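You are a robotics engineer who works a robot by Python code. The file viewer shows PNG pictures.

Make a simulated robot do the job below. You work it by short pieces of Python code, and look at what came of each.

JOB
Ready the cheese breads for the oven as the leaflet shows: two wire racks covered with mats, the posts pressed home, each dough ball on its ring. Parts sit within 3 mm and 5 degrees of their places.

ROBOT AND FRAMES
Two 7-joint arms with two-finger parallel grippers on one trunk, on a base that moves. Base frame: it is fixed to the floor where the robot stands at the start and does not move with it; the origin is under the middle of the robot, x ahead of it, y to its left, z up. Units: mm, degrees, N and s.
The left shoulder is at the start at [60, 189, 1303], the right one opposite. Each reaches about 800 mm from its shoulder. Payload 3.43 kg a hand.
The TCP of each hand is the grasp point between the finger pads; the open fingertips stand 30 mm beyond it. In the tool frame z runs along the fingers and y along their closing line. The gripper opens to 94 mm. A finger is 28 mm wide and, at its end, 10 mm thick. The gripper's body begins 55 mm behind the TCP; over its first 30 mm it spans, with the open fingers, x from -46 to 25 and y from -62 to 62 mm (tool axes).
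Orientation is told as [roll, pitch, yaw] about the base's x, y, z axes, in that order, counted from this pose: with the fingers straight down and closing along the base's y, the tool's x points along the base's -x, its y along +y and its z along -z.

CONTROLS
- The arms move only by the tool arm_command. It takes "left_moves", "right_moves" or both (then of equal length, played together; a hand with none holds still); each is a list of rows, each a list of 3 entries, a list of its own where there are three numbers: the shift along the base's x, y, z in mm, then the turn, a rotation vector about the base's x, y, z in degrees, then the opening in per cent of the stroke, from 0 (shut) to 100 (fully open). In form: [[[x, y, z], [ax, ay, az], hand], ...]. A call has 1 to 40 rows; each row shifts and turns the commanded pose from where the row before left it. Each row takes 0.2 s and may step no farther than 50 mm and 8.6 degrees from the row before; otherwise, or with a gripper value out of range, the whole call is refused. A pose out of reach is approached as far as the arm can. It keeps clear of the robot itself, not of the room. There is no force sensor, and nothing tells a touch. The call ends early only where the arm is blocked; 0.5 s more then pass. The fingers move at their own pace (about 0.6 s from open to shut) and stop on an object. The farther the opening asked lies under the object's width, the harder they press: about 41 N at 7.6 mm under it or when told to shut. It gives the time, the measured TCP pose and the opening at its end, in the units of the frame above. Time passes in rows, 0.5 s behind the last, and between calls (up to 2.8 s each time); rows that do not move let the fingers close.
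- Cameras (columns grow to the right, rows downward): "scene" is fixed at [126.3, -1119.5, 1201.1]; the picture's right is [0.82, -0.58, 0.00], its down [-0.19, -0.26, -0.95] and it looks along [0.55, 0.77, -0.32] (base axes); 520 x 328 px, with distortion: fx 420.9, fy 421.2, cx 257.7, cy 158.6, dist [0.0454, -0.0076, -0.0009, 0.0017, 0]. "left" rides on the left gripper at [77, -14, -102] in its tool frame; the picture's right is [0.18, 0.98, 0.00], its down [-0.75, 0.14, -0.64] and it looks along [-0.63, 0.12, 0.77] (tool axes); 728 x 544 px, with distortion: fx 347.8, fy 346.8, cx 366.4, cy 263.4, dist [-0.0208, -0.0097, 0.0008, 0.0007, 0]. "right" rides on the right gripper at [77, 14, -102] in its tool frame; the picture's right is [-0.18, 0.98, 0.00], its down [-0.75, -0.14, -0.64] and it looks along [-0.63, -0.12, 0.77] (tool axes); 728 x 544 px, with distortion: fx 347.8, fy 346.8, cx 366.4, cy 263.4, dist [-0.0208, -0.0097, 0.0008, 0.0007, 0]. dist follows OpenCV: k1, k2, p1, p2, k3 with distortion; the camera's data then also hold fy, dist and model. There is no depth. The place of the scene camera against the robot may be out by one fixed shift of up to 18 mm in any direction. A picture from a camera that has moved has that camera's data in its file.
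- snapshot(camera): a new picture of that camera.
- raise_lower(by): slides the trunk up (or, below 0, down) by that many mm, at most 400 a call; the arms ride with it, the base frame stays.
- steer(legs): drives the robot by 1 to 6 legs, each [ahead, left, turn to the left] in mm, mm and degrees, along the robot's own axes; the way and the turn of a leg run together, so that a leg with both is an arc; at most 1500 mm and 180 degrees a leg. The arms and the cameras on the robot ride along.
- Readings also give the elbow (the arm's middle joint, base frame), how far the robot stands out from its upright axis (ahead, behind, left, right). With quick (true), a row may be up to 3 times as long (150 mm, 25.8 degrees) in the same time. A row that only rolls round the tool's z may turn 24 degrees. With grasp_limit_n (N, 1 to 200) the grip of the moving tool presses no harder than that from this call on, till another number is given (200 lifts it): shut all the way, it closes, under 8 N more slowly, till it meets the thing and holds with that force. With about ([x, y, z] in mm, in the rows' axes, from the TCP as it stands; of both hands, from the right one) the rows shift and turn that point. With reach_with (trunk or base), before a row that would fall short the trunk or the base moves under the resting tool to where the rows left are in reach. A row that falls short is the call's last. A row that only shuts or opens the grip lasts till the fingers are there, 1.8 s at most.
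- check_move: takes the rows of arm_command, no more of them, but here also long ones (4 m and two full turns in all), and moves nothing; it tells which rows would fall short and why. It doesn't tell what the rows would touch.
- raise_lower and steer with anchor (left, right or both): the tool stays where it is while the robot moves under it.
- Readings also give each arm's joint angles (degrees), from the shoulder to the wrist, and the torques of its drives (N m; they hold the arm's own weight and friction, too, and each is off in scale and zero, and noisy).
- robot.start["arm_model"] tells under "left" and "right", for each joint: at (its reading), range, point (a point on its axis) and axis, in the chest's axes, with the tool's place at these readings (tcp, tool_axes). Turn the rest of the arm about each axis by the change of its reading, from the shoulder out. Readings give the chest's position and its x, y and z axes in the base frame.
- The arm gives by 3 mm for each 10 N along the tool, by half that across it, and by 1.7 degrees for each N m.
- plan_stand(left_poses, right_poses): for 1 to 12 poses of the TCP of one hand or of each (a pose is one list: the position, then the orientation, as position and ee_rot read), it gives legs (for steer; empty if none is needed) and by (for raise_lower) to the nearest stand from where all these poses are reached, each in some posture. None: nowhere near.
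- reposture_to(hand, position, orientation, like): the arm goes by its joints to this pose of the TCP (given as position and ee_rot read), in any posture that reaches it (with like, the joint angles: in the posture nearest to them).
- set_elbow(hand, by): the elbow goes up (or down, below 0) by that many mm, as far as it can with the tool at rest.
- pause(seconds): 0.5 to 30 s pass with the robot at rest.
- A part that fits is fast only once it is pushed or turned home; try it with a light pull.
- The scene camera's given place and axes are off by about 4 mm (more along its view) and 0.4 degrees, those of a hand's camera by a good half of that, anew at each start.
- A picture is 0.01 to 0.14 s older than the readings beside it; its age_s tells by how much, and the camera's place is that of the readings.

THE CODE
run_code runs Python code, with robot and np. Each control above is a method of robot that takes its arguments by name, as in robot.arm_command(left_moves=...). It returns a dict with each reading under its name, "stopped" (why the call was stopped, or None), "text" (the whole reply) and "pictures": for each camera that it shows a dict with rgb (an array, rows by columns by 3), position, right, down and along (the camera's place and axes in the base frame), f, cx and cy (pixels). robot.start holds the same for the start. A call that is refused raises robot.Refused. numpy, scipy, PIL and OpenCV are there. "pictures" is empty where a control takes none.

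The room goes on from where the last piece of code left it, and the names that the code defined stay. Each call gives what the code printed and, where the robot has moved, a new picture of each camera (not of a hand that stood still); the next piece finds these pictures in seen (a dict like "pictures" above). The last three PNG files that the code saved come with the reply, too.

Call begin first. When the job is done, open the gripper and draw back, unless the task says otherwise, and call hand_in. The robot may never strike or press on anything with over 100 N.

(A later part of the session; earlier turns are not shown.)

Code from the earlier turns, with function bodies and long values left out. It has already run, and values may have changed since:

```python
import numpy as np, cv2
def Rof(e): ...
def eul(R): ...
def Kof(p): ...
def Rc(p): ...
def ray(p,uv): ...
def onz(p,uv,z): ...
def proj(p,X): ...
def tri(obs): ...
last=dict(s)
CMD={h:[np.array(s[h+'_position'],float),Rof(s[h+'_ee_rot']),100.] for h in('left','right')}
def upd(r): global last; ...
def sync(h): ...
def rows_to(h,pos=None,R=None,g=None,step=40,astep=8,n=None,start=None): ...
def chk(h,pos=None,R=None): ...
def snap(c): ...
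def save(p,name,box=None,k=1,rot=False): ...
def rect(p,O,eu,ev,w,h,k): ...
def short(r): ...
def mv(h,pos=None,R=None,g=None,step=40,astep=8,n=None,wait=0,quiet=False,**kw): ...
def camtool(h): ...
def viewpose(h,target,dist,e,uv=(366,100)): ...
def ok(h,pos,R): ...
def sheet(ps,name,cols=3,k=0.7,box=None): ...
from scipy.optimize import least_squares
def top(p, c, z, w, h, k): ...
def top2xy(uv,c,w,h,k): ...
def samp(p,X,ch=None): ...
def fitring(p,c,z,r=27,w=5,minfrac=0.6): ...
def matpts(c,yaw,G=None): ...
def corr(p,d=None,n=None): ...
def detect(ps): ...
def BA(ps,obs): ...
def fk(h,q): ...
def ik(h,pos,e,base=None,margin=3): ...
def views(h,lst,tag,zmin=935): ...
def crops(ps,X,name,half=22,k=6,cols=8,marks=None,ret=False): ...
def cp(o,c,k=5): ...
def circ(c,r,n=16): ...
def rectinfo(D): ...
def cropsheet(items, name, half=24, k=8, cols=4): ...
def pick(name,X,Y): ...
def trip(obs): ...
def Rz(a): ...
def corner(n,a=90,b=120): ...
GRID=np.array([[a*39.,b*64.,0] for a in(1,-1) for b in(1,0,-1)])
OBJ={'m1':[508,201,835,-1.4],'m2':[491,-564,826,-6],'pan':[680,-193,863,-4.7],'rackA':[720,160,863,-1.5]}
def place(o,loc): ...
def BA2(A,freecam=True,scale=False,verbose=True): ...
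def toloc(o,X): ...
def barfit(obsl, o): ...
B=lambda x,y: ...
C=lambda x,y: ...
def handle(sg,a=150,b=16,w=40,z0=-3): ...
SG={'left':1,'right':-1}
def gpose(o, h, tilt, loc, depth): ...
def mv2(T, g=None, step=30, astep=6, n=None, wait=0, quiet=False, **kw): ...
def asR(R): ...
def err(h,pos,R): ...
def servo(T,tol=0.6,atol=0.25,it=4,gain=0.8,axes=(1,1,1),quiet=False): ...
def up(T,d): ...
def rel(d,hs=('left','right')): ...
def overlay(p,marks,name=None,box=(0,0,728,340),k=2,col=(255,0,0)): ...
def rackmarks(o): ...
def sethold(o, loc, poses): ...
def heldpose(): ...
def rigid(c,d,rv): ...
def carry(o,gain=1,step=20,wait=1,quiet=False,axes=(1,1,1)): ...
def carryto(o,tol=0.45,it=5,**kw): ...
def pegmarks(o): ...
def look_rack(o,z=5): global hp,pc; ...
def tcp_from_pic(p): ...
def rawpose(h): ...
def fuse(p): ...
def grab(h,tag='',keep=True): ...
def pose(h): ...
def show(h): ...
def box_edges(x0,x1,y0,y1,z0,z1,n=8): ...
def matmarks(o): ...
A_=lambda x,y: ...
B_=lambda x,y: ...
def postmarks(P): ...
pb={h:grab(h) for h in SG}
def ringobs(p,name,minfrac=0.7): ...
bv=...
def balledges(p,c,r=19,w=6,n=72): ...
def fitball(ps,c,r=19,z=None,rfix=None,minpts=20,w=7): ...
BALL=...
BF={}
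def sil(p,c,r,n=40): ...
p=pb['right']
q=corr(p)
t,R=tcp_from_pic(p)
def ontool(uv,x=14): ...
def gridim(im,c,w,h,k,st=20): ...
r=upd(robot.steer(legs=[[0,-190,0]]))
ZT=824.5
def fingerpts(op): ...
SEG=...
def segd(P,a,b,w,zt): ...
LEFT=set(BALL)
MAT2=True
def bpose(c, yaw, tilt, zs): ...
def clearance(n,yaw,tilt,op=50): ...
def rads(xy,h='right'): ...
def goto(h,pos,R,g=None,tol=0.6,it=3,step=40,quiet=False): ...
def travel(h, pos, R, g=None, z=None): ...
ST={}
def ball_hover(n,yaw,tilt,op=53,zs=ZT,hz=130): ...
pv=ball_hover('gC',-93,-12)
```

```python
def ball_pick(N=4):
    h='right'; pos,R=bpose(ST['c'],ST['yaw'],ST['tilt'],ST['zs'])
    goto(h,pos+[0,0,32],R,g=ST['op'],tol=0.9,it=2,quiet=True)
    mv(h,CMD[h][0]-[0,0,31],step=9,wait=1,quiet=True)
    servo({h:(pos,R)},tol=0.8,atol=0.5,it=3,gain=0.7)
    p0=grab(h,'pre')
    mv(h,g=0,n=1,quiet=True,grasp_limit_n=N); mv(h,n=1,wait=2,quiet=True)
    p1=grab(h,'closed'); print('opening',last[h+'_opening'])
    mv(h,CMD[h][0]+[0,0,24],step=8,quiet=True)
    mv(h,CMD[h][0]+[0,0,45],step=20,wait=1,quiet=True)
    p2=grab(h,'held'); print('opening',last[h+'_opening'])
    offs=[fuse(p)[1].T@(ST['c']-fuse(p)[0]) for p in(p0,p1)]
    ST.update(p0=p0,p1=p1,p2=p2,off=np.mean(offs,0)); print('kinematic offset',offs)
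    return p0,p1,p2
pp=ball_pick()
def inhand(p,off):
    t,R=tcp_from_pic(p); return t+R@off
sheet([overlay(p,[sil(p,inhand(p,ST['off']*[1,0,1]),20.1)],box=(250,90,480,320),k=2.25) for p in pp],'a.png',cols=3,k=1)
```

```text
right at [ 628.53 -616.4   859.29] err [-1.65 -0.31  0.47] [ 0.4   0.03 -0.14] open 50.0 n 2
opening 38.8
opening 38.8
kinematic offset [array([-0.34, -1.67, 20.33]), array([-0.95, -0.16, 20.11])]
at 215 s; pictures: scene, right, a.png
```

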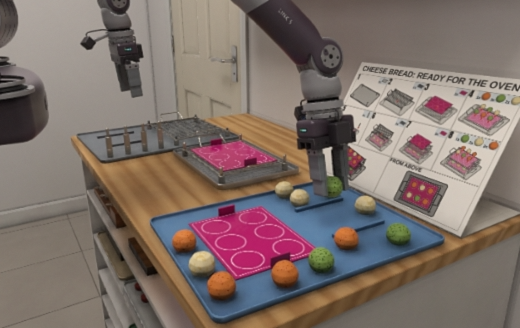

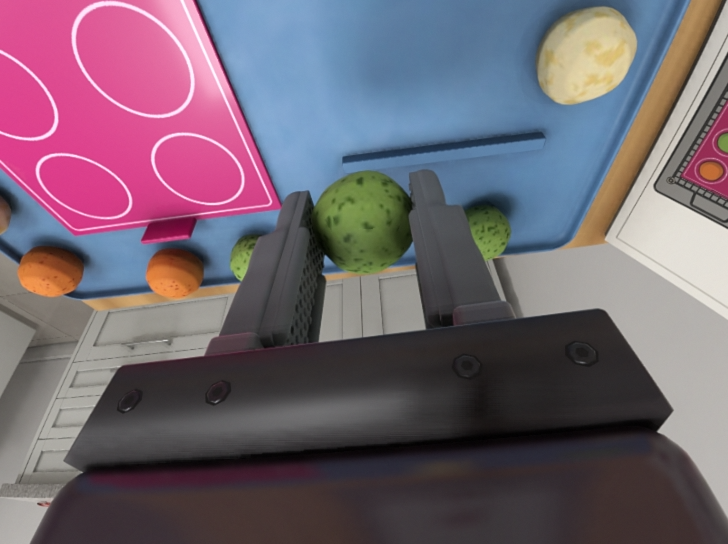

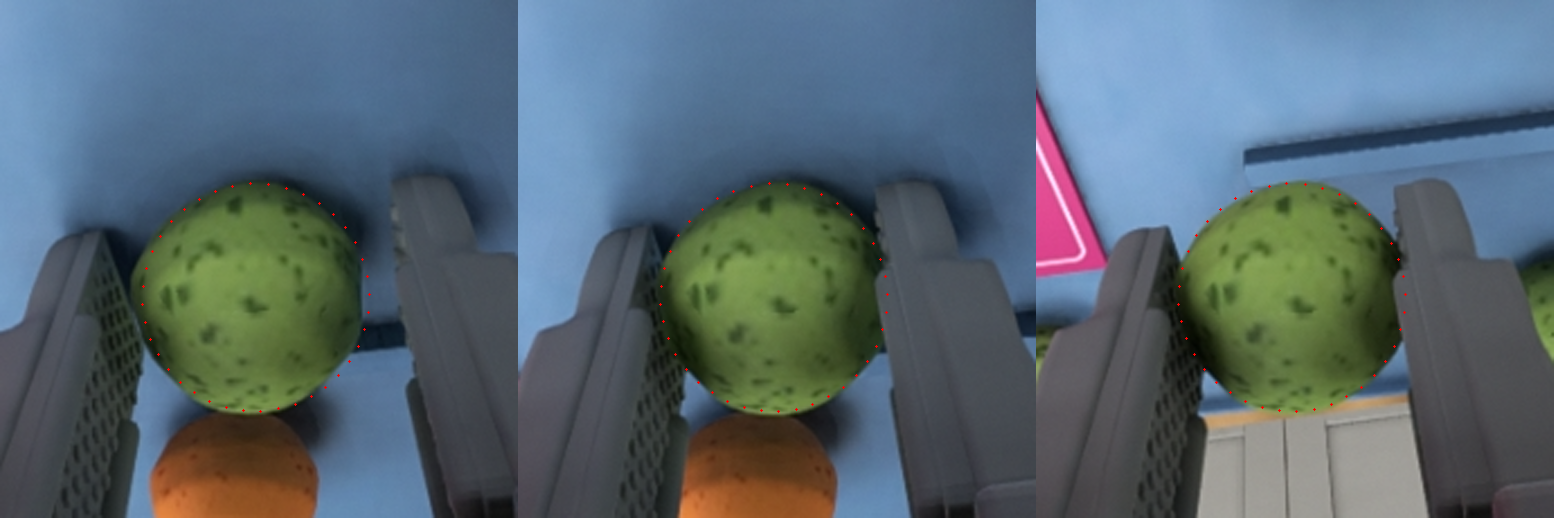

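```python
def ringpts(p,o,w=4):
    q=corr(p); out=[]
    th=np.linspace(0,2*np.pi,72,endpoint=False); rr=np.arange(26.3-w,26.3+w+.01,0.2)
    for j,g in enumerate(GRID):
        c=place(o,g)
        X=np.stack([c[0]+np.cos(th)[:,None]*rr,c[1]+np.sin(th)[:,None]*rr,np.full((72,len(rr)),c[2])],-1)
        cc=(X.reshape(-1,3)-q['position'])@Rc(q).T
        vis=((cc[:,2]>10)&(np.hypot(cc[:,0],cc[:,1])<1.4*cc[:,2])).reshape(72,-1).all(1)
        if not vis.any(): continue
        S=samp(q,X)
        for i in np.where(vis)[0]:
            s_=S[i]
            if np.isnan(s_).any(): continue
            if (s_[:,2]-s_[:,1]).min()<2 or np.percentile(s_[:,2]-s_[:,1],70)<15 or np.percentile(s_[:,0]-s_[:,1],70)<35: continue
            v=s_[:,1]-np.median(s_[:,1]); k=v.argmax()
            if v[k]<25 or k<6 or k>len(rr)-7: continue
            ww=np.clip(v-v[k]*0.4,0,None)*(abs(rr-rr[k])<2); ro=(ww*rr).sum()/ww.sum()
            out.append((j,c+ro*np.array([np.cos(th[i]),np.sin(th[i]),0])))
    if not out: return np.zeros(0,int),np.zeros((0,2))
    return np.array([a[0] for a in out]),proj(q,np.array([a[1] for a in out]))
def fitmat(p,o0,zsd=1.0):
    q=corr(p); o=np.array(o0,float)
    for it in range(2):
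        J,uv=ringpts(p,o,5 if it==0 else 3.5)
        if len(J)<25: return None,len(J),None
        d=ray(q,uv)
        def res(x):
            X=q['position']+d*((x[2]-q['position'][2])/d[:,2])[:,None]
            return np.r_[(np.linalg.norm((X-place(x,GRID[J]))[:,:2],axis=1)-26.25)/0.3,(x[2]-o0[2])/zsd,(x[3]-o0[3])/0.3]
        f=least_squares(res,o,loss='soft_l1'); o=f.x
    return o,len(J),f.fun[:-2].std()*0.3
def ball_align(mat,j,yaw=None,hz=90,clear=4):
    h='right'; o=OBJ[mat]; tgt=place(o,GRID[j])+[0,0,15]
    if yaw is None: yaw=min(rads(tgt)[1],15)
    R=Rz(yaw)@Rof([0,ST['tilt'],0]); off=ST['off']*[1,0,1]; pos=tgt-R@off
    ST.update(mat=mat,j=j,R=R,pos=pos)
    zt=max(pos[2]+hz,CMD[h][0][2])
    mv(h,[*CMD[h][0][:2],zt],quiet=True)
    travel(h,[*pos[:2],zt],R)
    mv(h,pos+[0,0,35],step=25,quiet=True); mv(h,pos+[0,0,clear+3],step=10,wait=2,quiet=True)
    for it in range(6):
        p=grab(h,'align',keep=False); m,nn,sd=fitmat(p,o)
        if m is None: print('no rings',nn); m=o
        e=place(m,GRID[j])+[0,0,15]-inhand(p,off); er=err(h,pos,R)[1]
        print(' align',e,'mat',m-o,nn,'rot',er)
        ST['e']=e; ST['pal']=p; ST['m']=m
        if np.linalg.norm(e[:2])<0.6 and abs(e[2]+clear)<1.5: break
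        if it<5: mv(h,CMD[h][0]+(e+[0,0,clear])*(0.9 if it==0 else 0.7),n=1,wait=1,quiet=True)
    return p
p=ball_align('mA',1)
overlay(p,[sil(p,inhand(p,ST['off']*[1,0,1]),20.1)]+matmarks(ST['m']),'a.png',box=(0,0,728,340),k=2);
```

```text
align [ 0.1  -0.77 -6.76] mat [-0.28  0.45 -0.11 -0.  ] 244 rot [0.29 0.06 0.09]
 align [ 0.09  0.2  -4.62] mat [0.6  0.03 0.33 0.06] 245 rot [0.3  0.11 0.06]
at 223 s; pictures: scene, right, a.png
```

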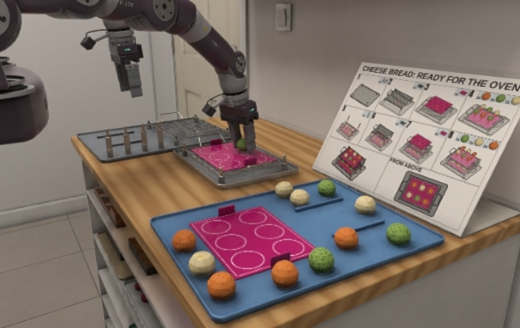

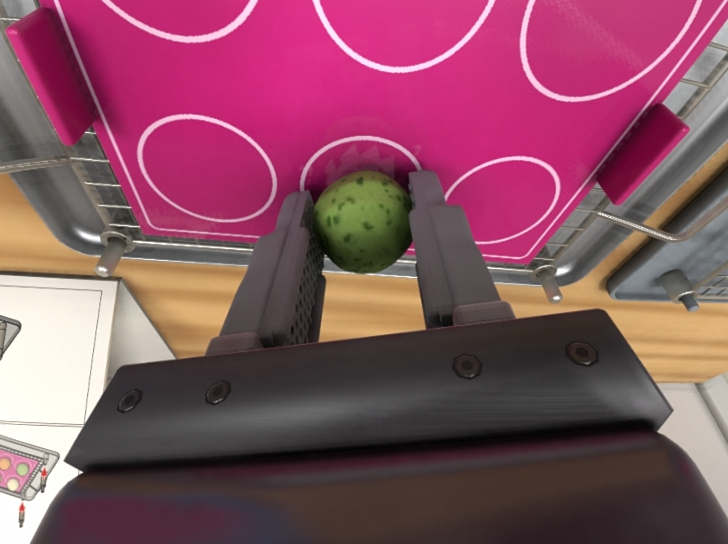

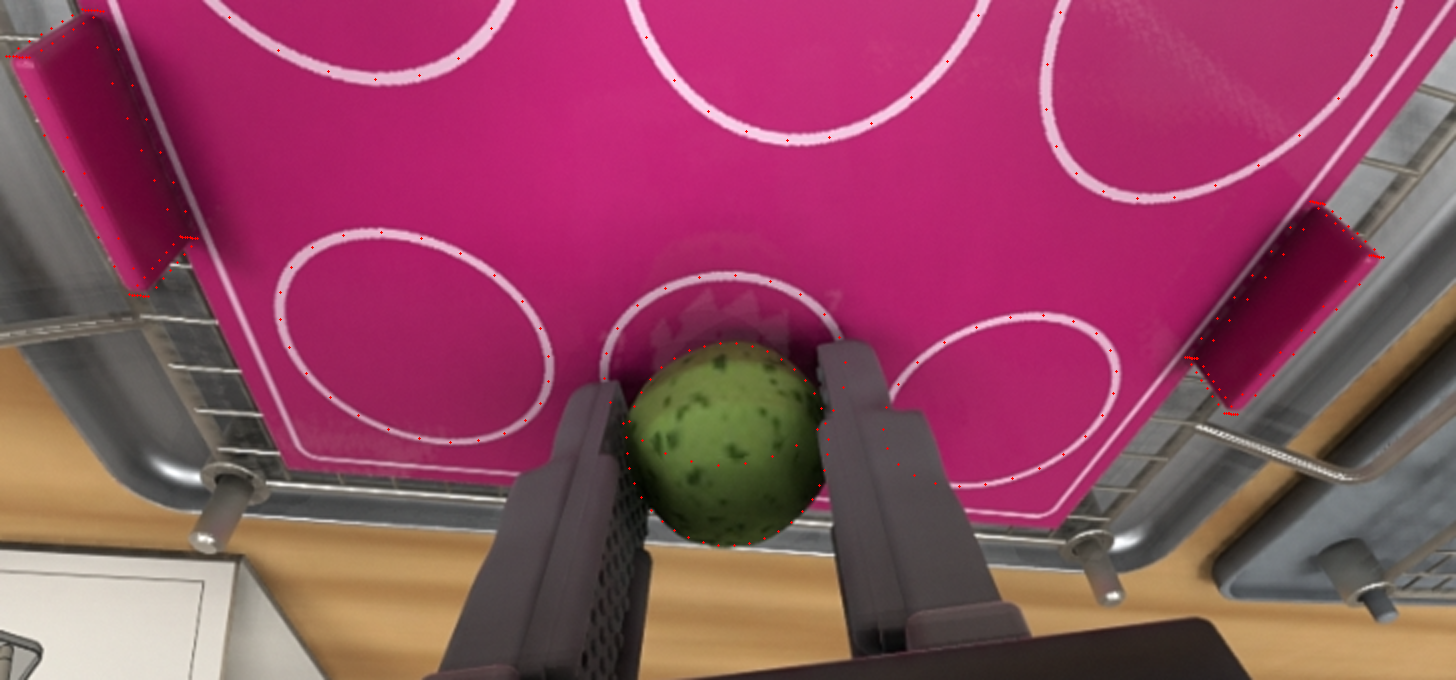

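```python
PLACED={}
def ball_check(ps,mat,j,verbose=True):
    out=[]
    for p in ps:
        m,nn,sd=fitmat(p,OBJ[mat])
        if m is None: continue
        c=place(m,GRID[j])+[0,0,15]; f=fitball([p],c,20.1,z=c[2],rfix=20.1,w=6,minpts=30)
        if f is None: continue
        out.append(toloc(m,f['c'])[:2]-GRID[j][:2])
        if verbose: print(' ring',j,'ball off',out[-1],f['n'],round(f['sd'],2),'mat',m-OBJ[mat])
    return out
def ball_release(op=52):
    h='right'; off=ST['off']*[1,0,1]
    mv(h,CMD[h][0]+[0,0,ST['e'][2]-0.2],n=3,wait=1,quiet=True)
    p=grab(h,'down',keep=False); m,nn,sd=fitmat(p,OBJ[ST['mat']]); m=OBJ[ST['mat']] if m is None else m
    e=place(m,GRID[ST['j']])+[0,0,15]-inhand(p,off); print(' down',e)
    if e[2]<-0.8: mv(h,CMD[h][0]+[0,0,e[2]],n=1,wait=1,quiet=True)
    mv(h,g=op,n=1,wait=2,quiet=True); pr=grab(h,'rel',keep=False)
    mv(h,CMD[h][0]+[0,0,32],step=8,quiet=True)
    mv(h,CMD[h][0]+[0,0,40],wait=1,quiet=True); pv=[grab(h,'chk')]
    mv(h,CMD[h][0]+[0,0,55],g=100,wait=1,quiet=True); pv.append(grab(h,'chk'))
    LEFT.discard(ST['n']); PLACED[(ST['mat'],ST['j'])]=ST['n']
    ball_check(pv,ST['mat'],ST['j'])
    return [p,pr]+pv
pv=ball_release()
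sheet(pv,'a.png',cols=2,k=1.6,box=(130,0,600,290))
```

```text
down [-0.4  -0.19  0.43]
 ring 1 ball off [-0.75 -0.02] [72] 0.47 mat [ 0.4  -0.35 -1.85  0.11]
 ring 1 ball off [-0.52 -0.12] [72] 0.47 mat [-0.27 -0.14 -0.95  0.02]
at 228 s; pictures: scene, right, a.png
```

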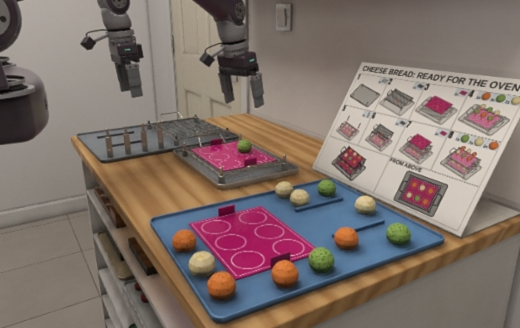

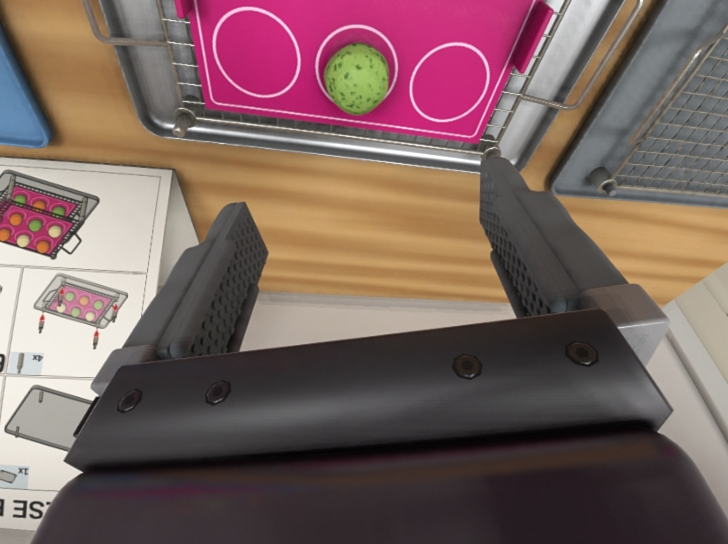

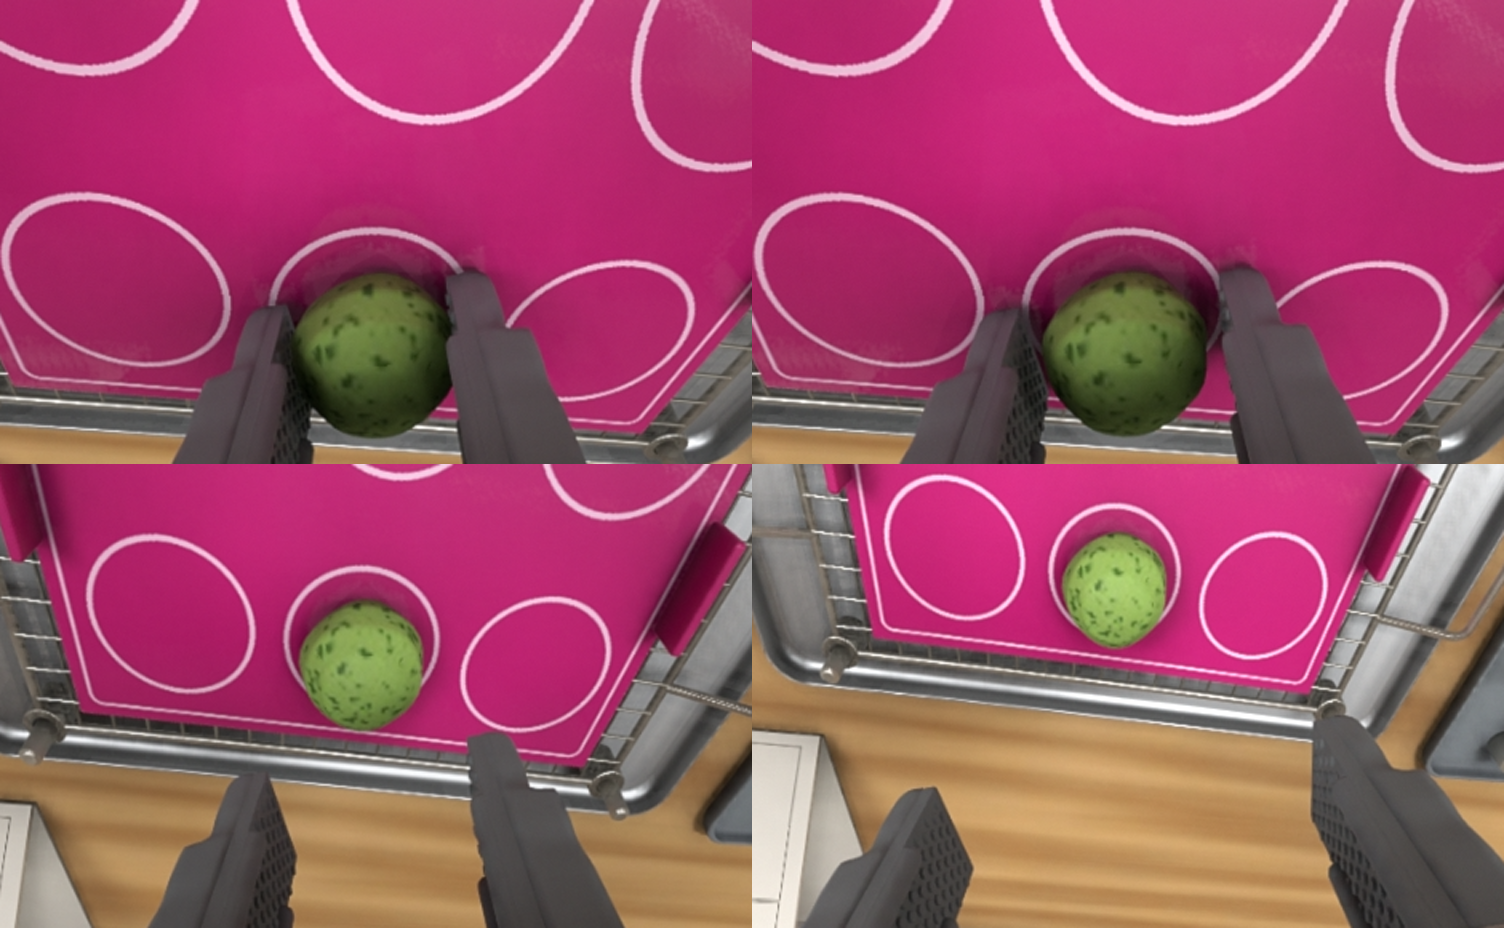

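```python
print([(y,round(clearance('cA',y,-16),1)) for y in(-102,-98,-95,-92,-88)])
pv=ball_hover('cA',-95,-16)
pp=ball_pick()
sheet([overlay(p,[sil(p,inhand(p,ST['off']*[1,0,1]),20.1)],box=(250,90,480,320),k=2.25) for p in pp],'a.png',cols=3,k=1)
```

```text
[(-102, np.float64(4.6)), (-98, np.float64(6.6)), (-95, np.float64(6.7)), (-92, np.float64(5.2)), (-88, np.float64(3.4))]
 ball seen (array([0.34, 0.42]), [72], np.float64(0.31))
 ball seen (array([ 0.38, -0.24]), [63], np.float64(0.29))
right at [ 654.72 -451.05  860.47] err [-0.45  0.5  -0.28] [-0.02 -0.09 -0.11] open 50.8 n 0
opening 38.4
opening 38.4
kinematic offset [array([ 0.51, -0.46, 21.67]), array([ 0.28,  0.71, 21.37])]
at 240 s; pictures: scene, right, a.png
```

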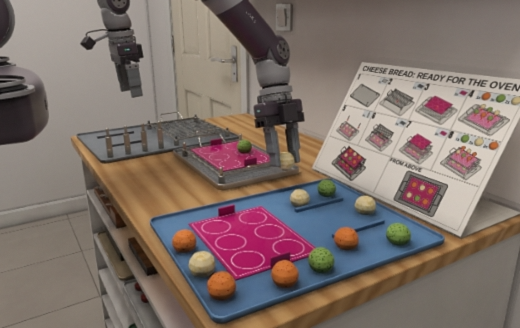

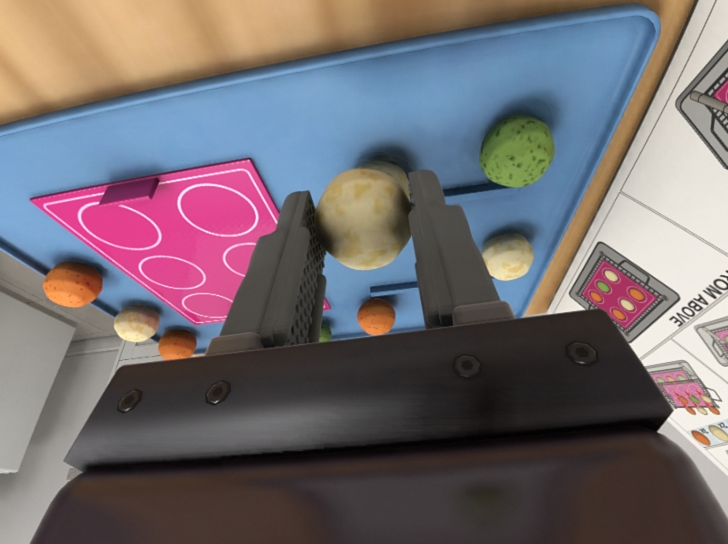

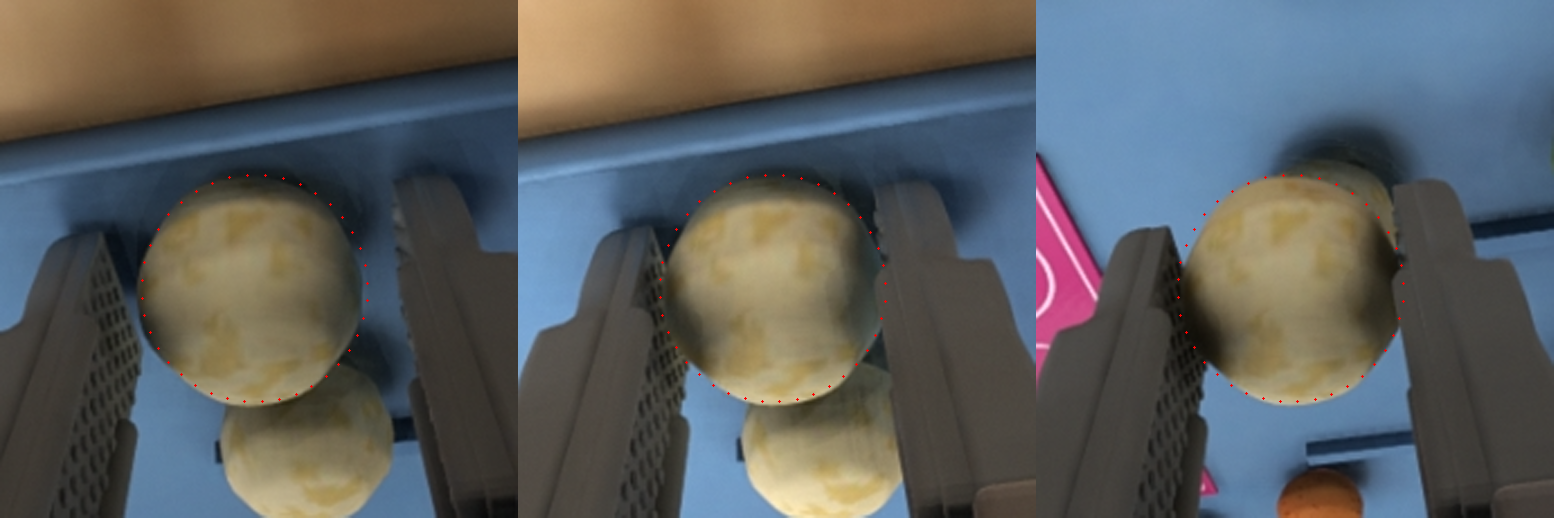

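```python
p=ball_align('mA',0,yaw=12)
pv=ball_release()
sheet(pv,'a.png',cols=2,k=1.6,box=(130,0,600,290))
```

```text
align [ 0.28 -1.44 -6.28] mat [-0.13 -0.87  0.47 -0.01] 168 rot [ 0.17  0.13 -0.  ]
 align [-0.36  0.46 -4.91] mat [-0.93 -0.75  1.26  0.01] 167 rot [ 0.2   0.16 -0.01]
 down [-0.62  0.4   0.3 ]
 ring 0 ball off [ 0.89 -0.33] [72] 0.36 mat [-1.06 -0.29 -0.94  0.02]
 ring 0 ball off [ 0.82 -0.27] [72] 0.39 mat [ 0.91  0.48 -0.82 -0.05]
at 252 s; pictures: scene, right, a.png
```

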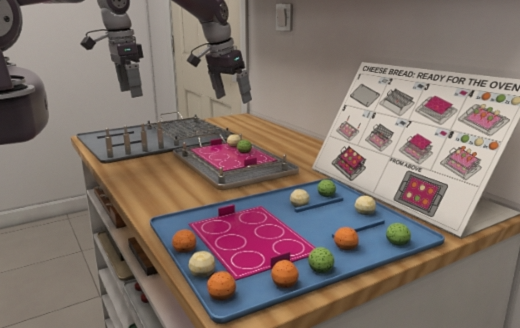

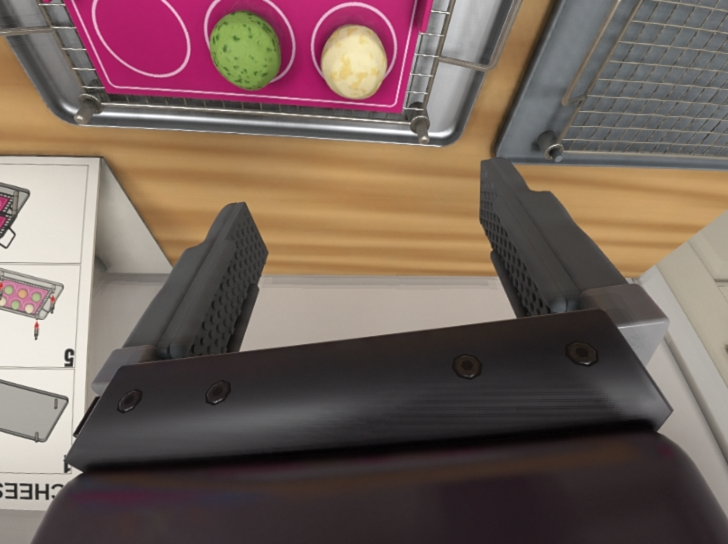

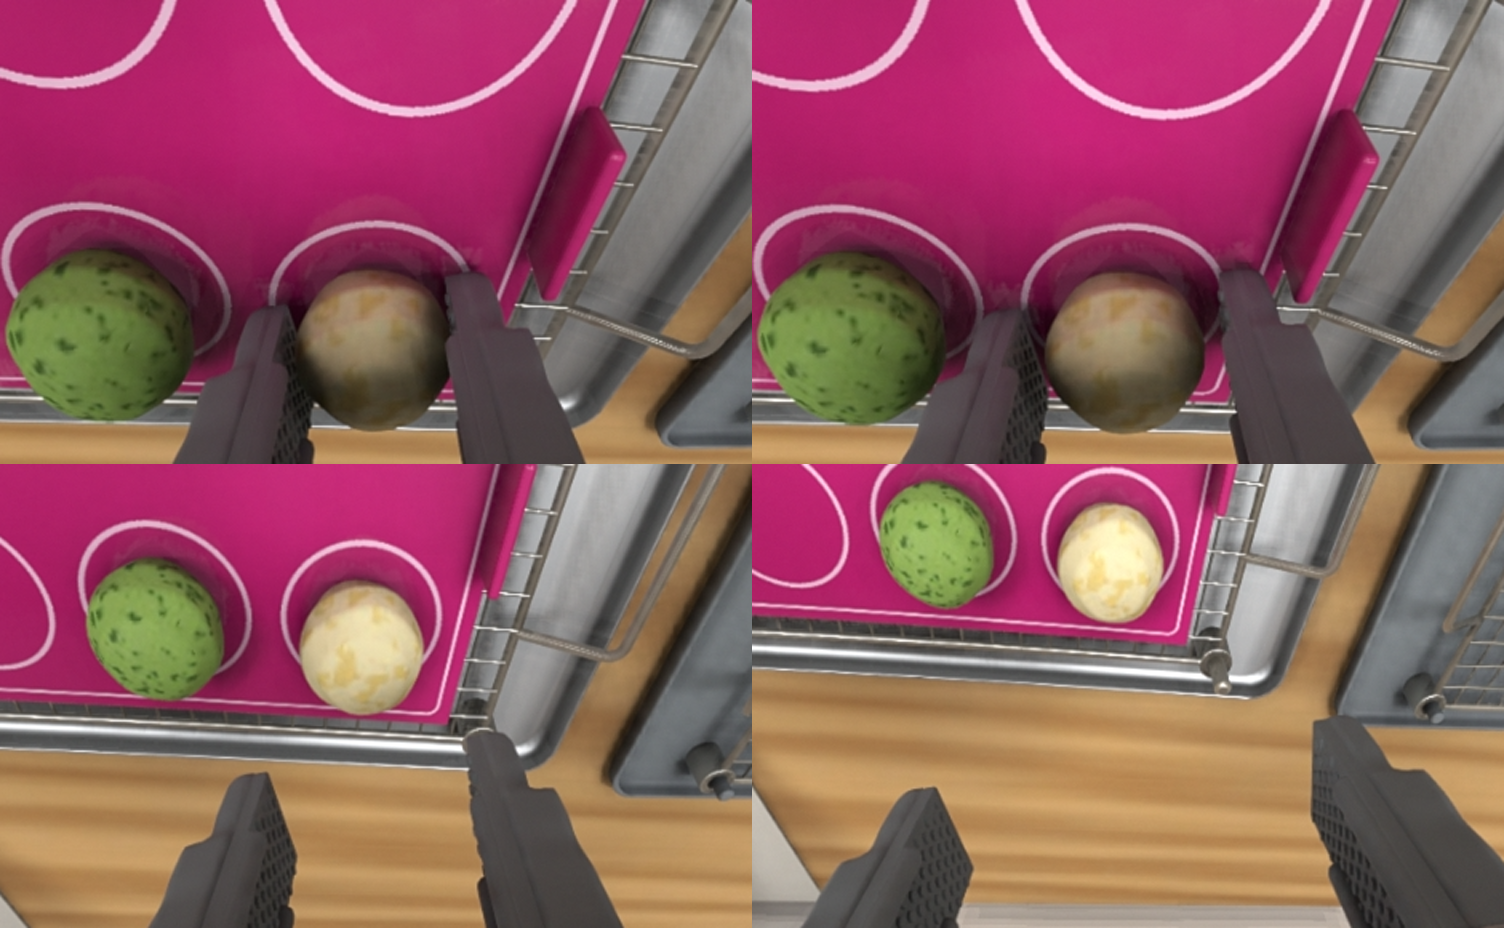

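```python
def do_ball(n,yaw,tilt,mat,j,pyaw=None,hz=90):
    cl=clearance(n,yaw,tilt); print(n,'clearance',round(cl,1))
    if cl<2: raise RuntimeError('tight')
    ball_hover(n,yaw,tilt); pp=ball_pick()
    if not 35<last['right_opening']<43: raise RuntimeError('grip looks wrong')
    p=ball_align(mat,j,yaw=pyaw,hz=hz)
    if not 35<last['right_opening']<43 or np.linalg.norm(ST['e'][:2])>1.3: raise RuntimeError('alignment')
    pv=ball_release()
    sheet([overlay(q,[sil(q,inhand(q,ST['off']*[1,0,1]),20.1)],box=(150,0,580,290),k=1.2) for q in (pp[0],pp[2],p)]+[overlay(q,[],box=(150,0,580,290),k=1.2) for q in pv[1:]],'a.png',cols=3,k=1)
do_ball('cB',-96,-9,'mA',2,pyaw=0)
```

```text
cB clearance 3.0
 ball seen (array([-0.42,  0.3 ]), [72], np.float64(0.42))
 ball seen (array([-0.29,  0.22]), [72], np.float64(0.46))
right at [ 650.71 -507.32  859.38] err [ 0.36  0.63 -0.06] [-0.19  0.    0.25] open 50.6 n 0
opening 39.4
opening 39.4
kinematic offset [array([ 0.6 ,  0.31, 20.03]), array([ 1.1 ,  0.15, 20.19])]
 align [ 1.35 -0.11 -6.8 ] mat [-0.65 -0.45  0.24  0.07] 163 rot [ 0.18  0.23 -0.13]
 align [-0.02 -0.12 -4.28] mat [-0.76  0.65  0.84  0.  ] 158 rot [ 0.09  0.18 -0.1 ]
 down [-0.11  0.43  0.13]
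 ring 2 ball off [ 0.53 -0.01] [72] 0.54 mat [-0.12 -0.59  0.74  0.02]
 ring 2 ball off [ 0.44 -0.01] [72] 0.52 mat [ 1.09  0.52 -0.89  0.11]
at 278 s; pictures: scene, right, a.png
```

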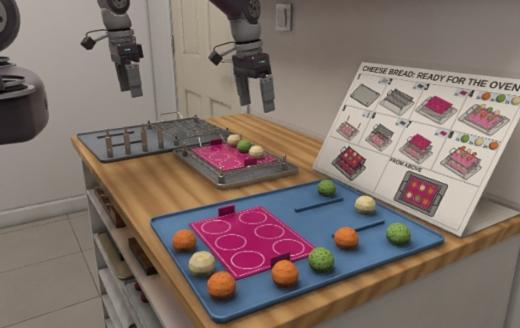

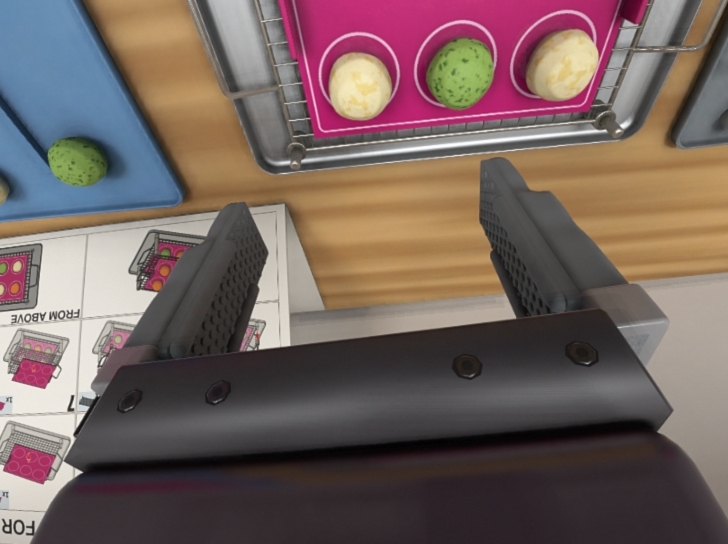

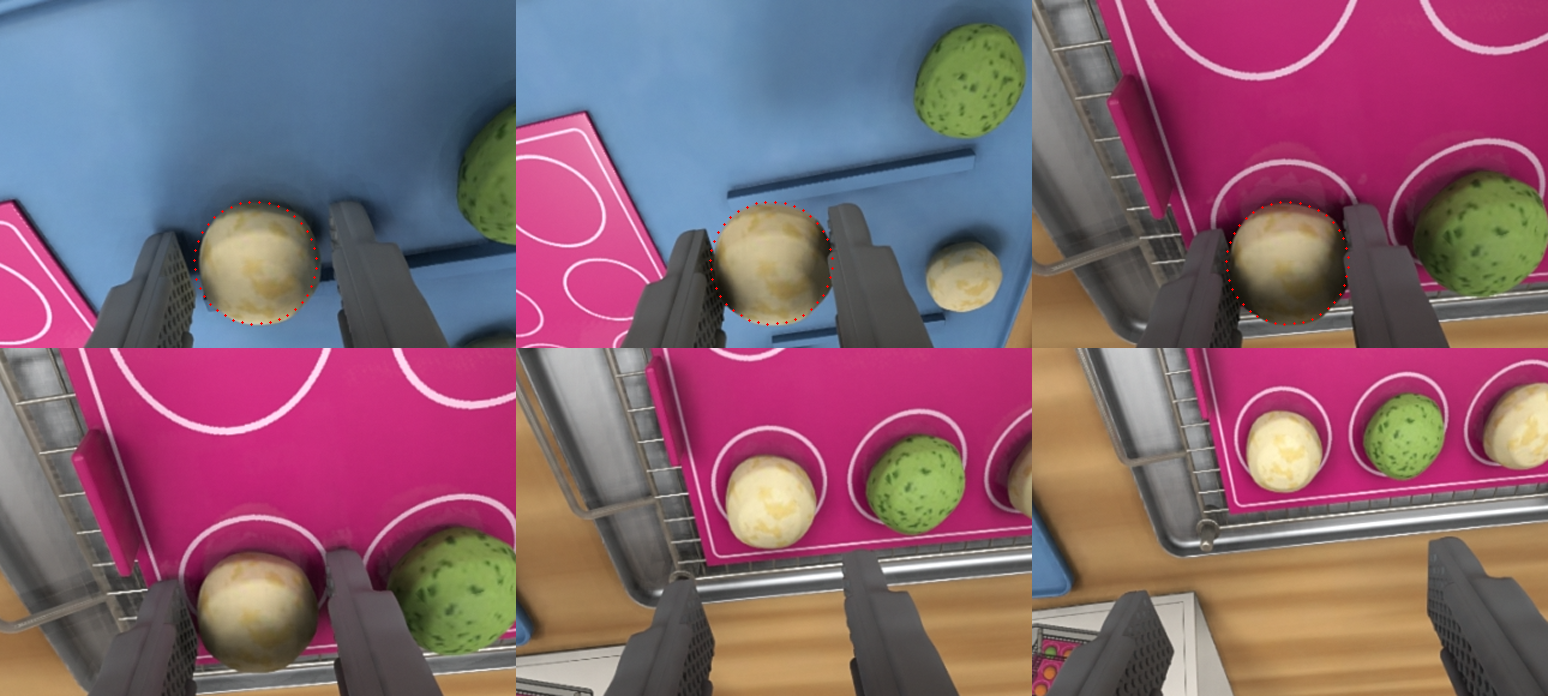

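```python
do_ball('gD',-96,-8,'mA',3,pyaw=0)
```

```text
gD clearance 13.6
 ball seen (array([-0.09, -0.27]), [72], np.float64(0.32))
 ball seen (array([0.27, 2.18]), [72], np.float64(0.33))
right at [ 527.27 -705.15  859.92] err [-0.37 -0.07 -0.76] [-0.16 -0.15  0.02] open 50.5 n 1
opening 40.2
opening 40.2
kinematic offset [array([-0.05, -0.3 , 20.62]), array([ 0.33,  0.31, 20.53])]
 align [ 0.54 -1.23 -7.03] mat [-0.29  0.62 -0.84 -0.04] 251 rot [ 0.18  0.18 -0.24]
 align [ 0.64 -0.23 -4.  ] mat [-0.31 -0.32  0.72  0.11] 239 rot [ 0.36  0.17 -0.31]
 align [-0.55  0.5  -3.43] mat [-0.71  0.15 -0.35  0.14] 238 rot [ 0.37  0.15 -0.32]
 align [ 0.26  0.25 -5.11] mat [-0.69 -0.26 -0.2   0.1 ] 238 rot [ 0.33  0.24 -0.31]
 down [-0.25  0.31  0.57]
 ring 3 ball off [-0.62 -0.01] [72] 0.38 mat [-0.28 -1.41  1.13  0.01]
 ring 3 ball off [-0.61  0.07] [72] 0.42 mat [-0.48 -0.17  0.18  0.06]
at 306 s; pictures: scene, right, a.png
```

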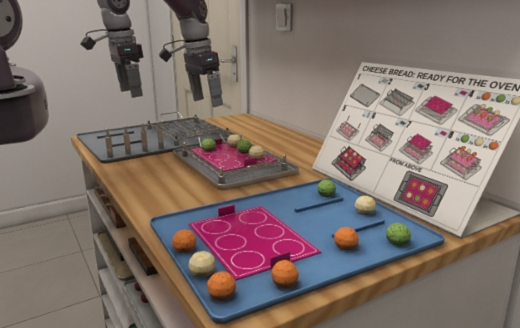

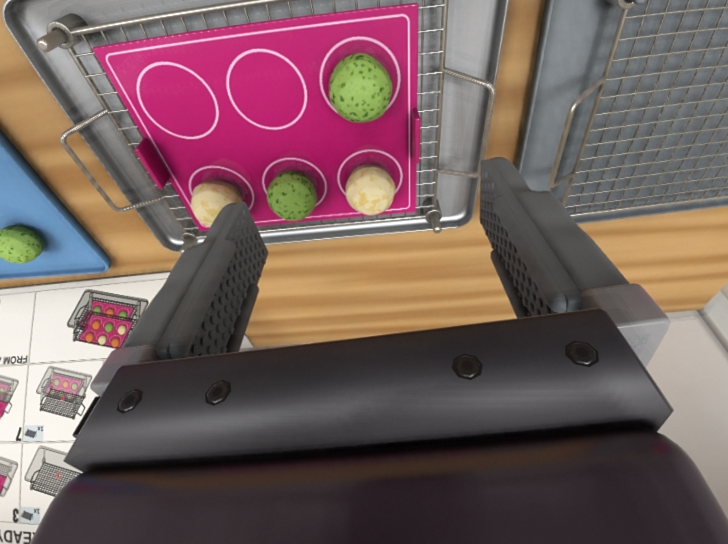

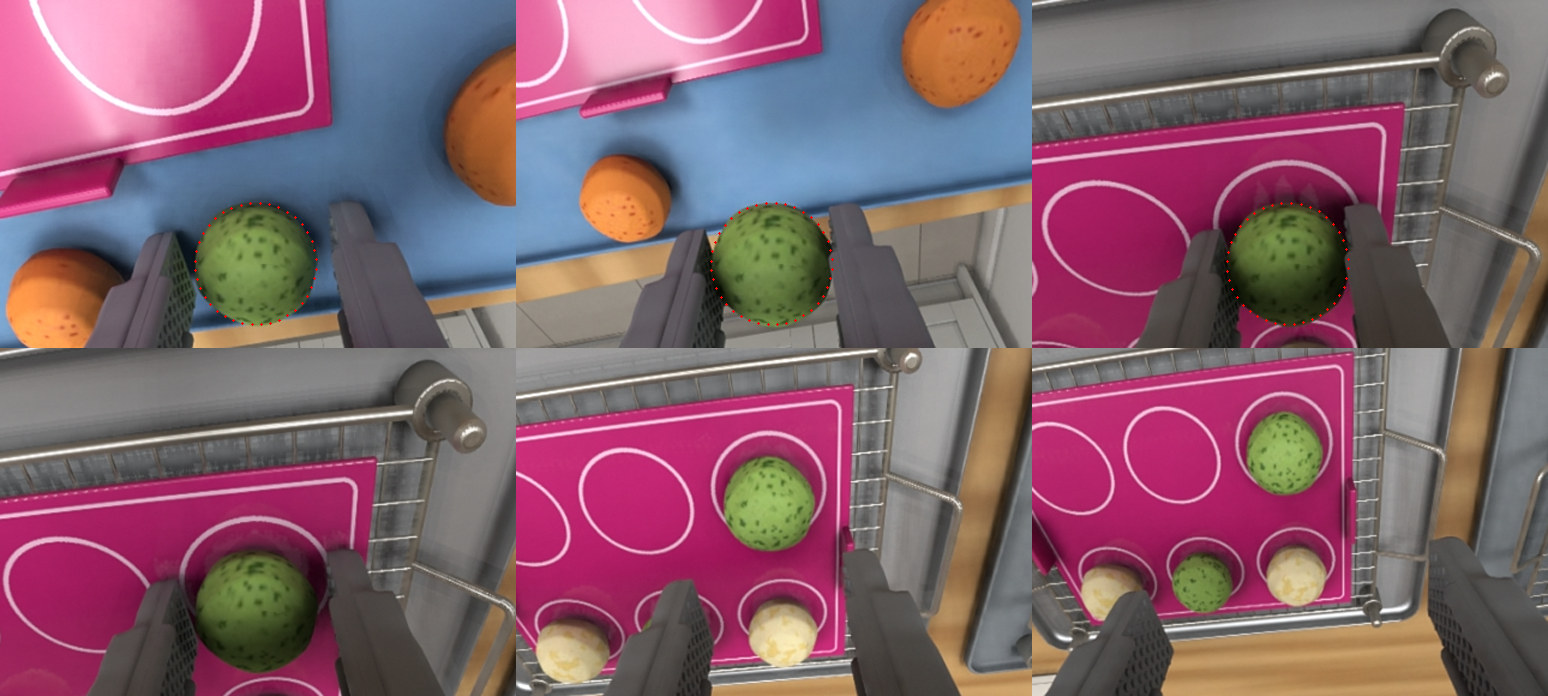

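```python
do_ball('oB',-96,-6,'mA',4,pyaw=0)
for n,opts in(('gA',[(45,-18),(-55,-18),(-60,-20),(50,-20)]),('gB',[(-6,-20),(-30,-18),(-45,-18),(-60,-20)]),('cC',[(-6,-18),(-20,-18)])):
    for y,t in opts:
        P=bpose(BF[n]['c'],y,t,ZT); print(n,y,t,round(clearance(n,y,t),1),[ik('right',P[0]+[0,0,dz],P[1])[0] for dz in(0,130)])
```

```text
oB clearance 10.4
 ball seen (array([-0.75,  2.06]), [72], np.float64(0.31))
 ball seen (array([-0.48,  1.74]), [72], np.float64(0.32))
right at [ 456.32 -703.48  857.95] err [0.49 0.87 0.85] [-0.01 -0.15 -0.19] open 49.4 n 2
opening 40.0
opening 40.0
kinematic offset [array([ 0.82,  0.44, 18.46]), array([-0.87,  0.6 , 19.63])]
 align [-0.82 -1.19 -5.88] mat [-0.26 -0.5  -0.15  0.04] 179 rot [-0.06  0.35 -0.16]
 align [ 0.87  0.04 -5.06] mat [ 0.47  0.27 -0.32  0.09] 170 rot [-0.12  0.31 -0.22]
 align [ 0.4   0.26 -3.84] mat [ 0.14 -0.05  0.2   0.  ] 169 rot [-0.08  0.3  -0.15]
 down [ 0.18 -0.16 -0.07]
 ring 4 ball off [-0.79  0.39] [72] 0.38 mat [ 0.03  0.22 -0.3   0.09]
 ring 4 ball off [-0.87  0.42] [72] 0.5 mat [ 0.37 -1.46 -0.51  0.03]
gA 45 -18 8.3 [0.0, 2.4]
gA -55 -18 3.7 [0.0, 0.0]
gA -60 -20 5.0 [0.0, 0.0]
gA 50 -20 7.9 [0.0, 6.4]
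gB -6 -20 -3.5 [0.0, 0.0]
gB -30 -18 -2.2 [0.0, 0.0]
gB -45 -18 -0.0 [0.0, 0.0]
gB -60 -20 2.8 [0.0, 0.0]
cC -6 -18 11.1 [0.0, 0.0]
cC -20 -18 10.6 [0.0, 0.0]
at 336 s; pictures: scene, right, a.png
```

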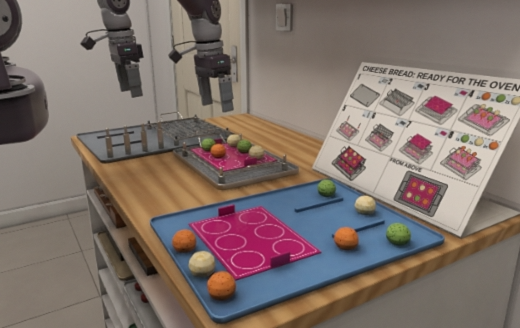

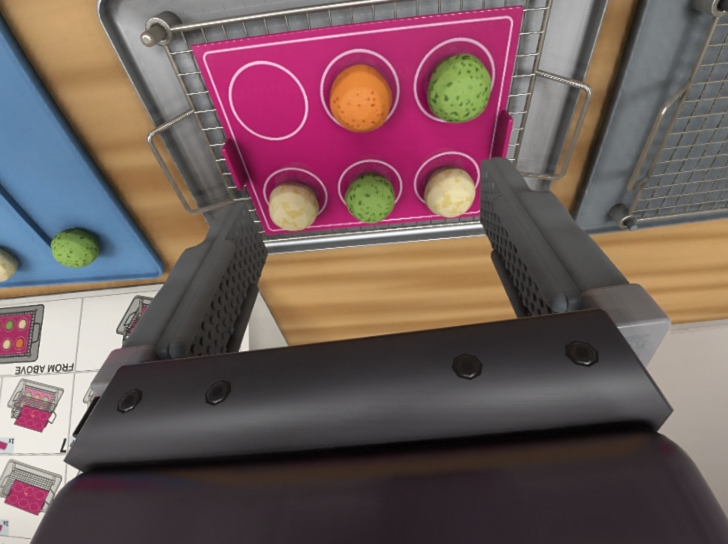

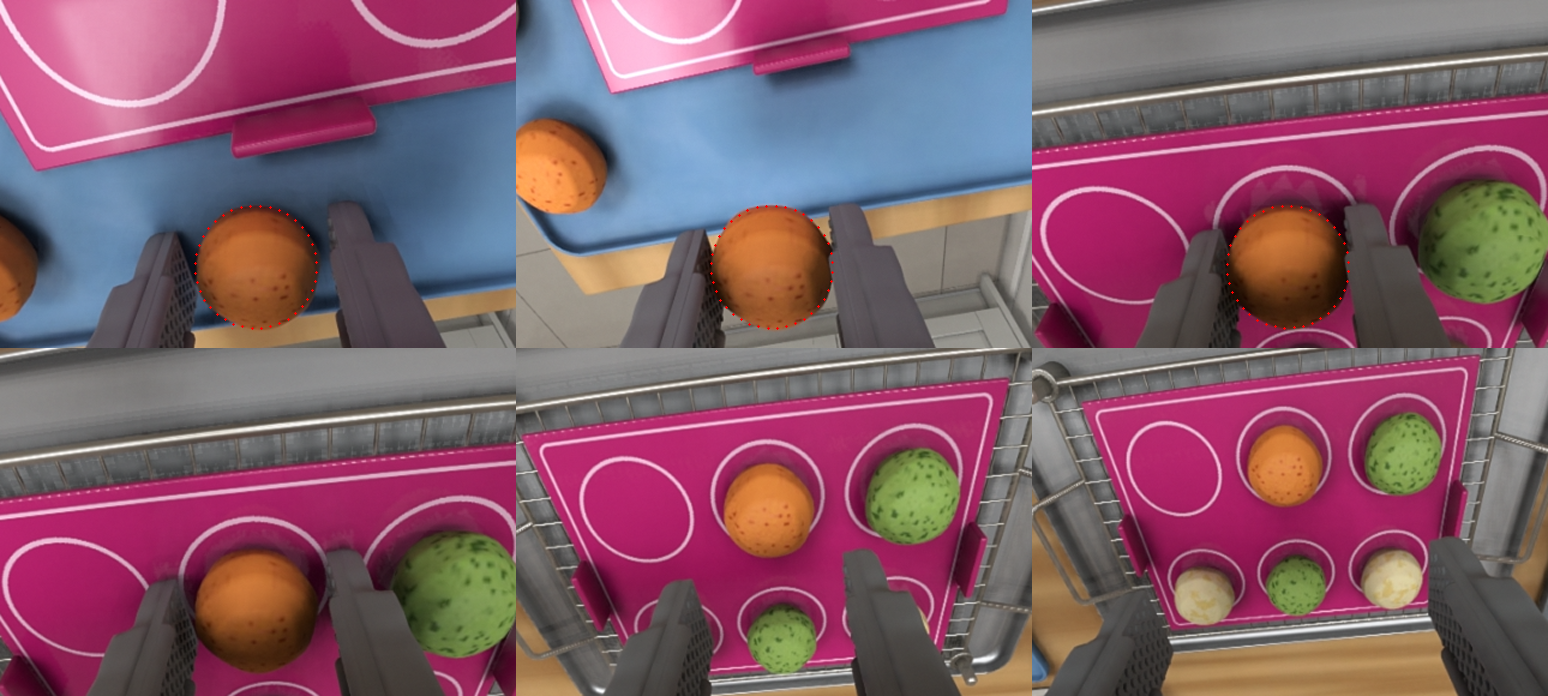

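```python
do_ball('gA',-60,-18,'mA',5,pyaw=-2)
```

```text
gA clearance 4.2
 ball seen (array([-0.1 , -0.52]), [72], np.float64(0.36))
 ball seen (array([-0.  ,  1.89]), [72], np.float64(0.34))
right at [ 730.18 -496.71  861.34] err [ 1.52  0.45 -0.98] [ 0.29 -0.23  0.  ] open 48.8 n 2
opening 38.7
opening 38.7
kinematic offset [array([ 0.  ,  1.68, 22.97]), array([ 0.31,  1.4 , 21.99])]
 align [ 1.43 -2.55 -7.18] mat [-1.05 -0.59  0.03  0.03] 194 rot [ 0.24  0.1  -0.18]
 align [ 0.19  0.29 -4.1 ] mat [-0.39 -1.1   0.78 -0.03] 194 rot [ 0.21  0.18 -0.15]
 down [-0.03 -0.23 -0.52]
 ring 5 ball off [-0.83  0.58] [72] 0.42 mat [-1.42 -0.38 -0.37  0.05]
 ring 5 ball off [-0.53  0.53] [72] 0.43 mat [-0.44 -0.07 -0.72 -0.03]
at 361 s; pictures: scene, right, a.png
```

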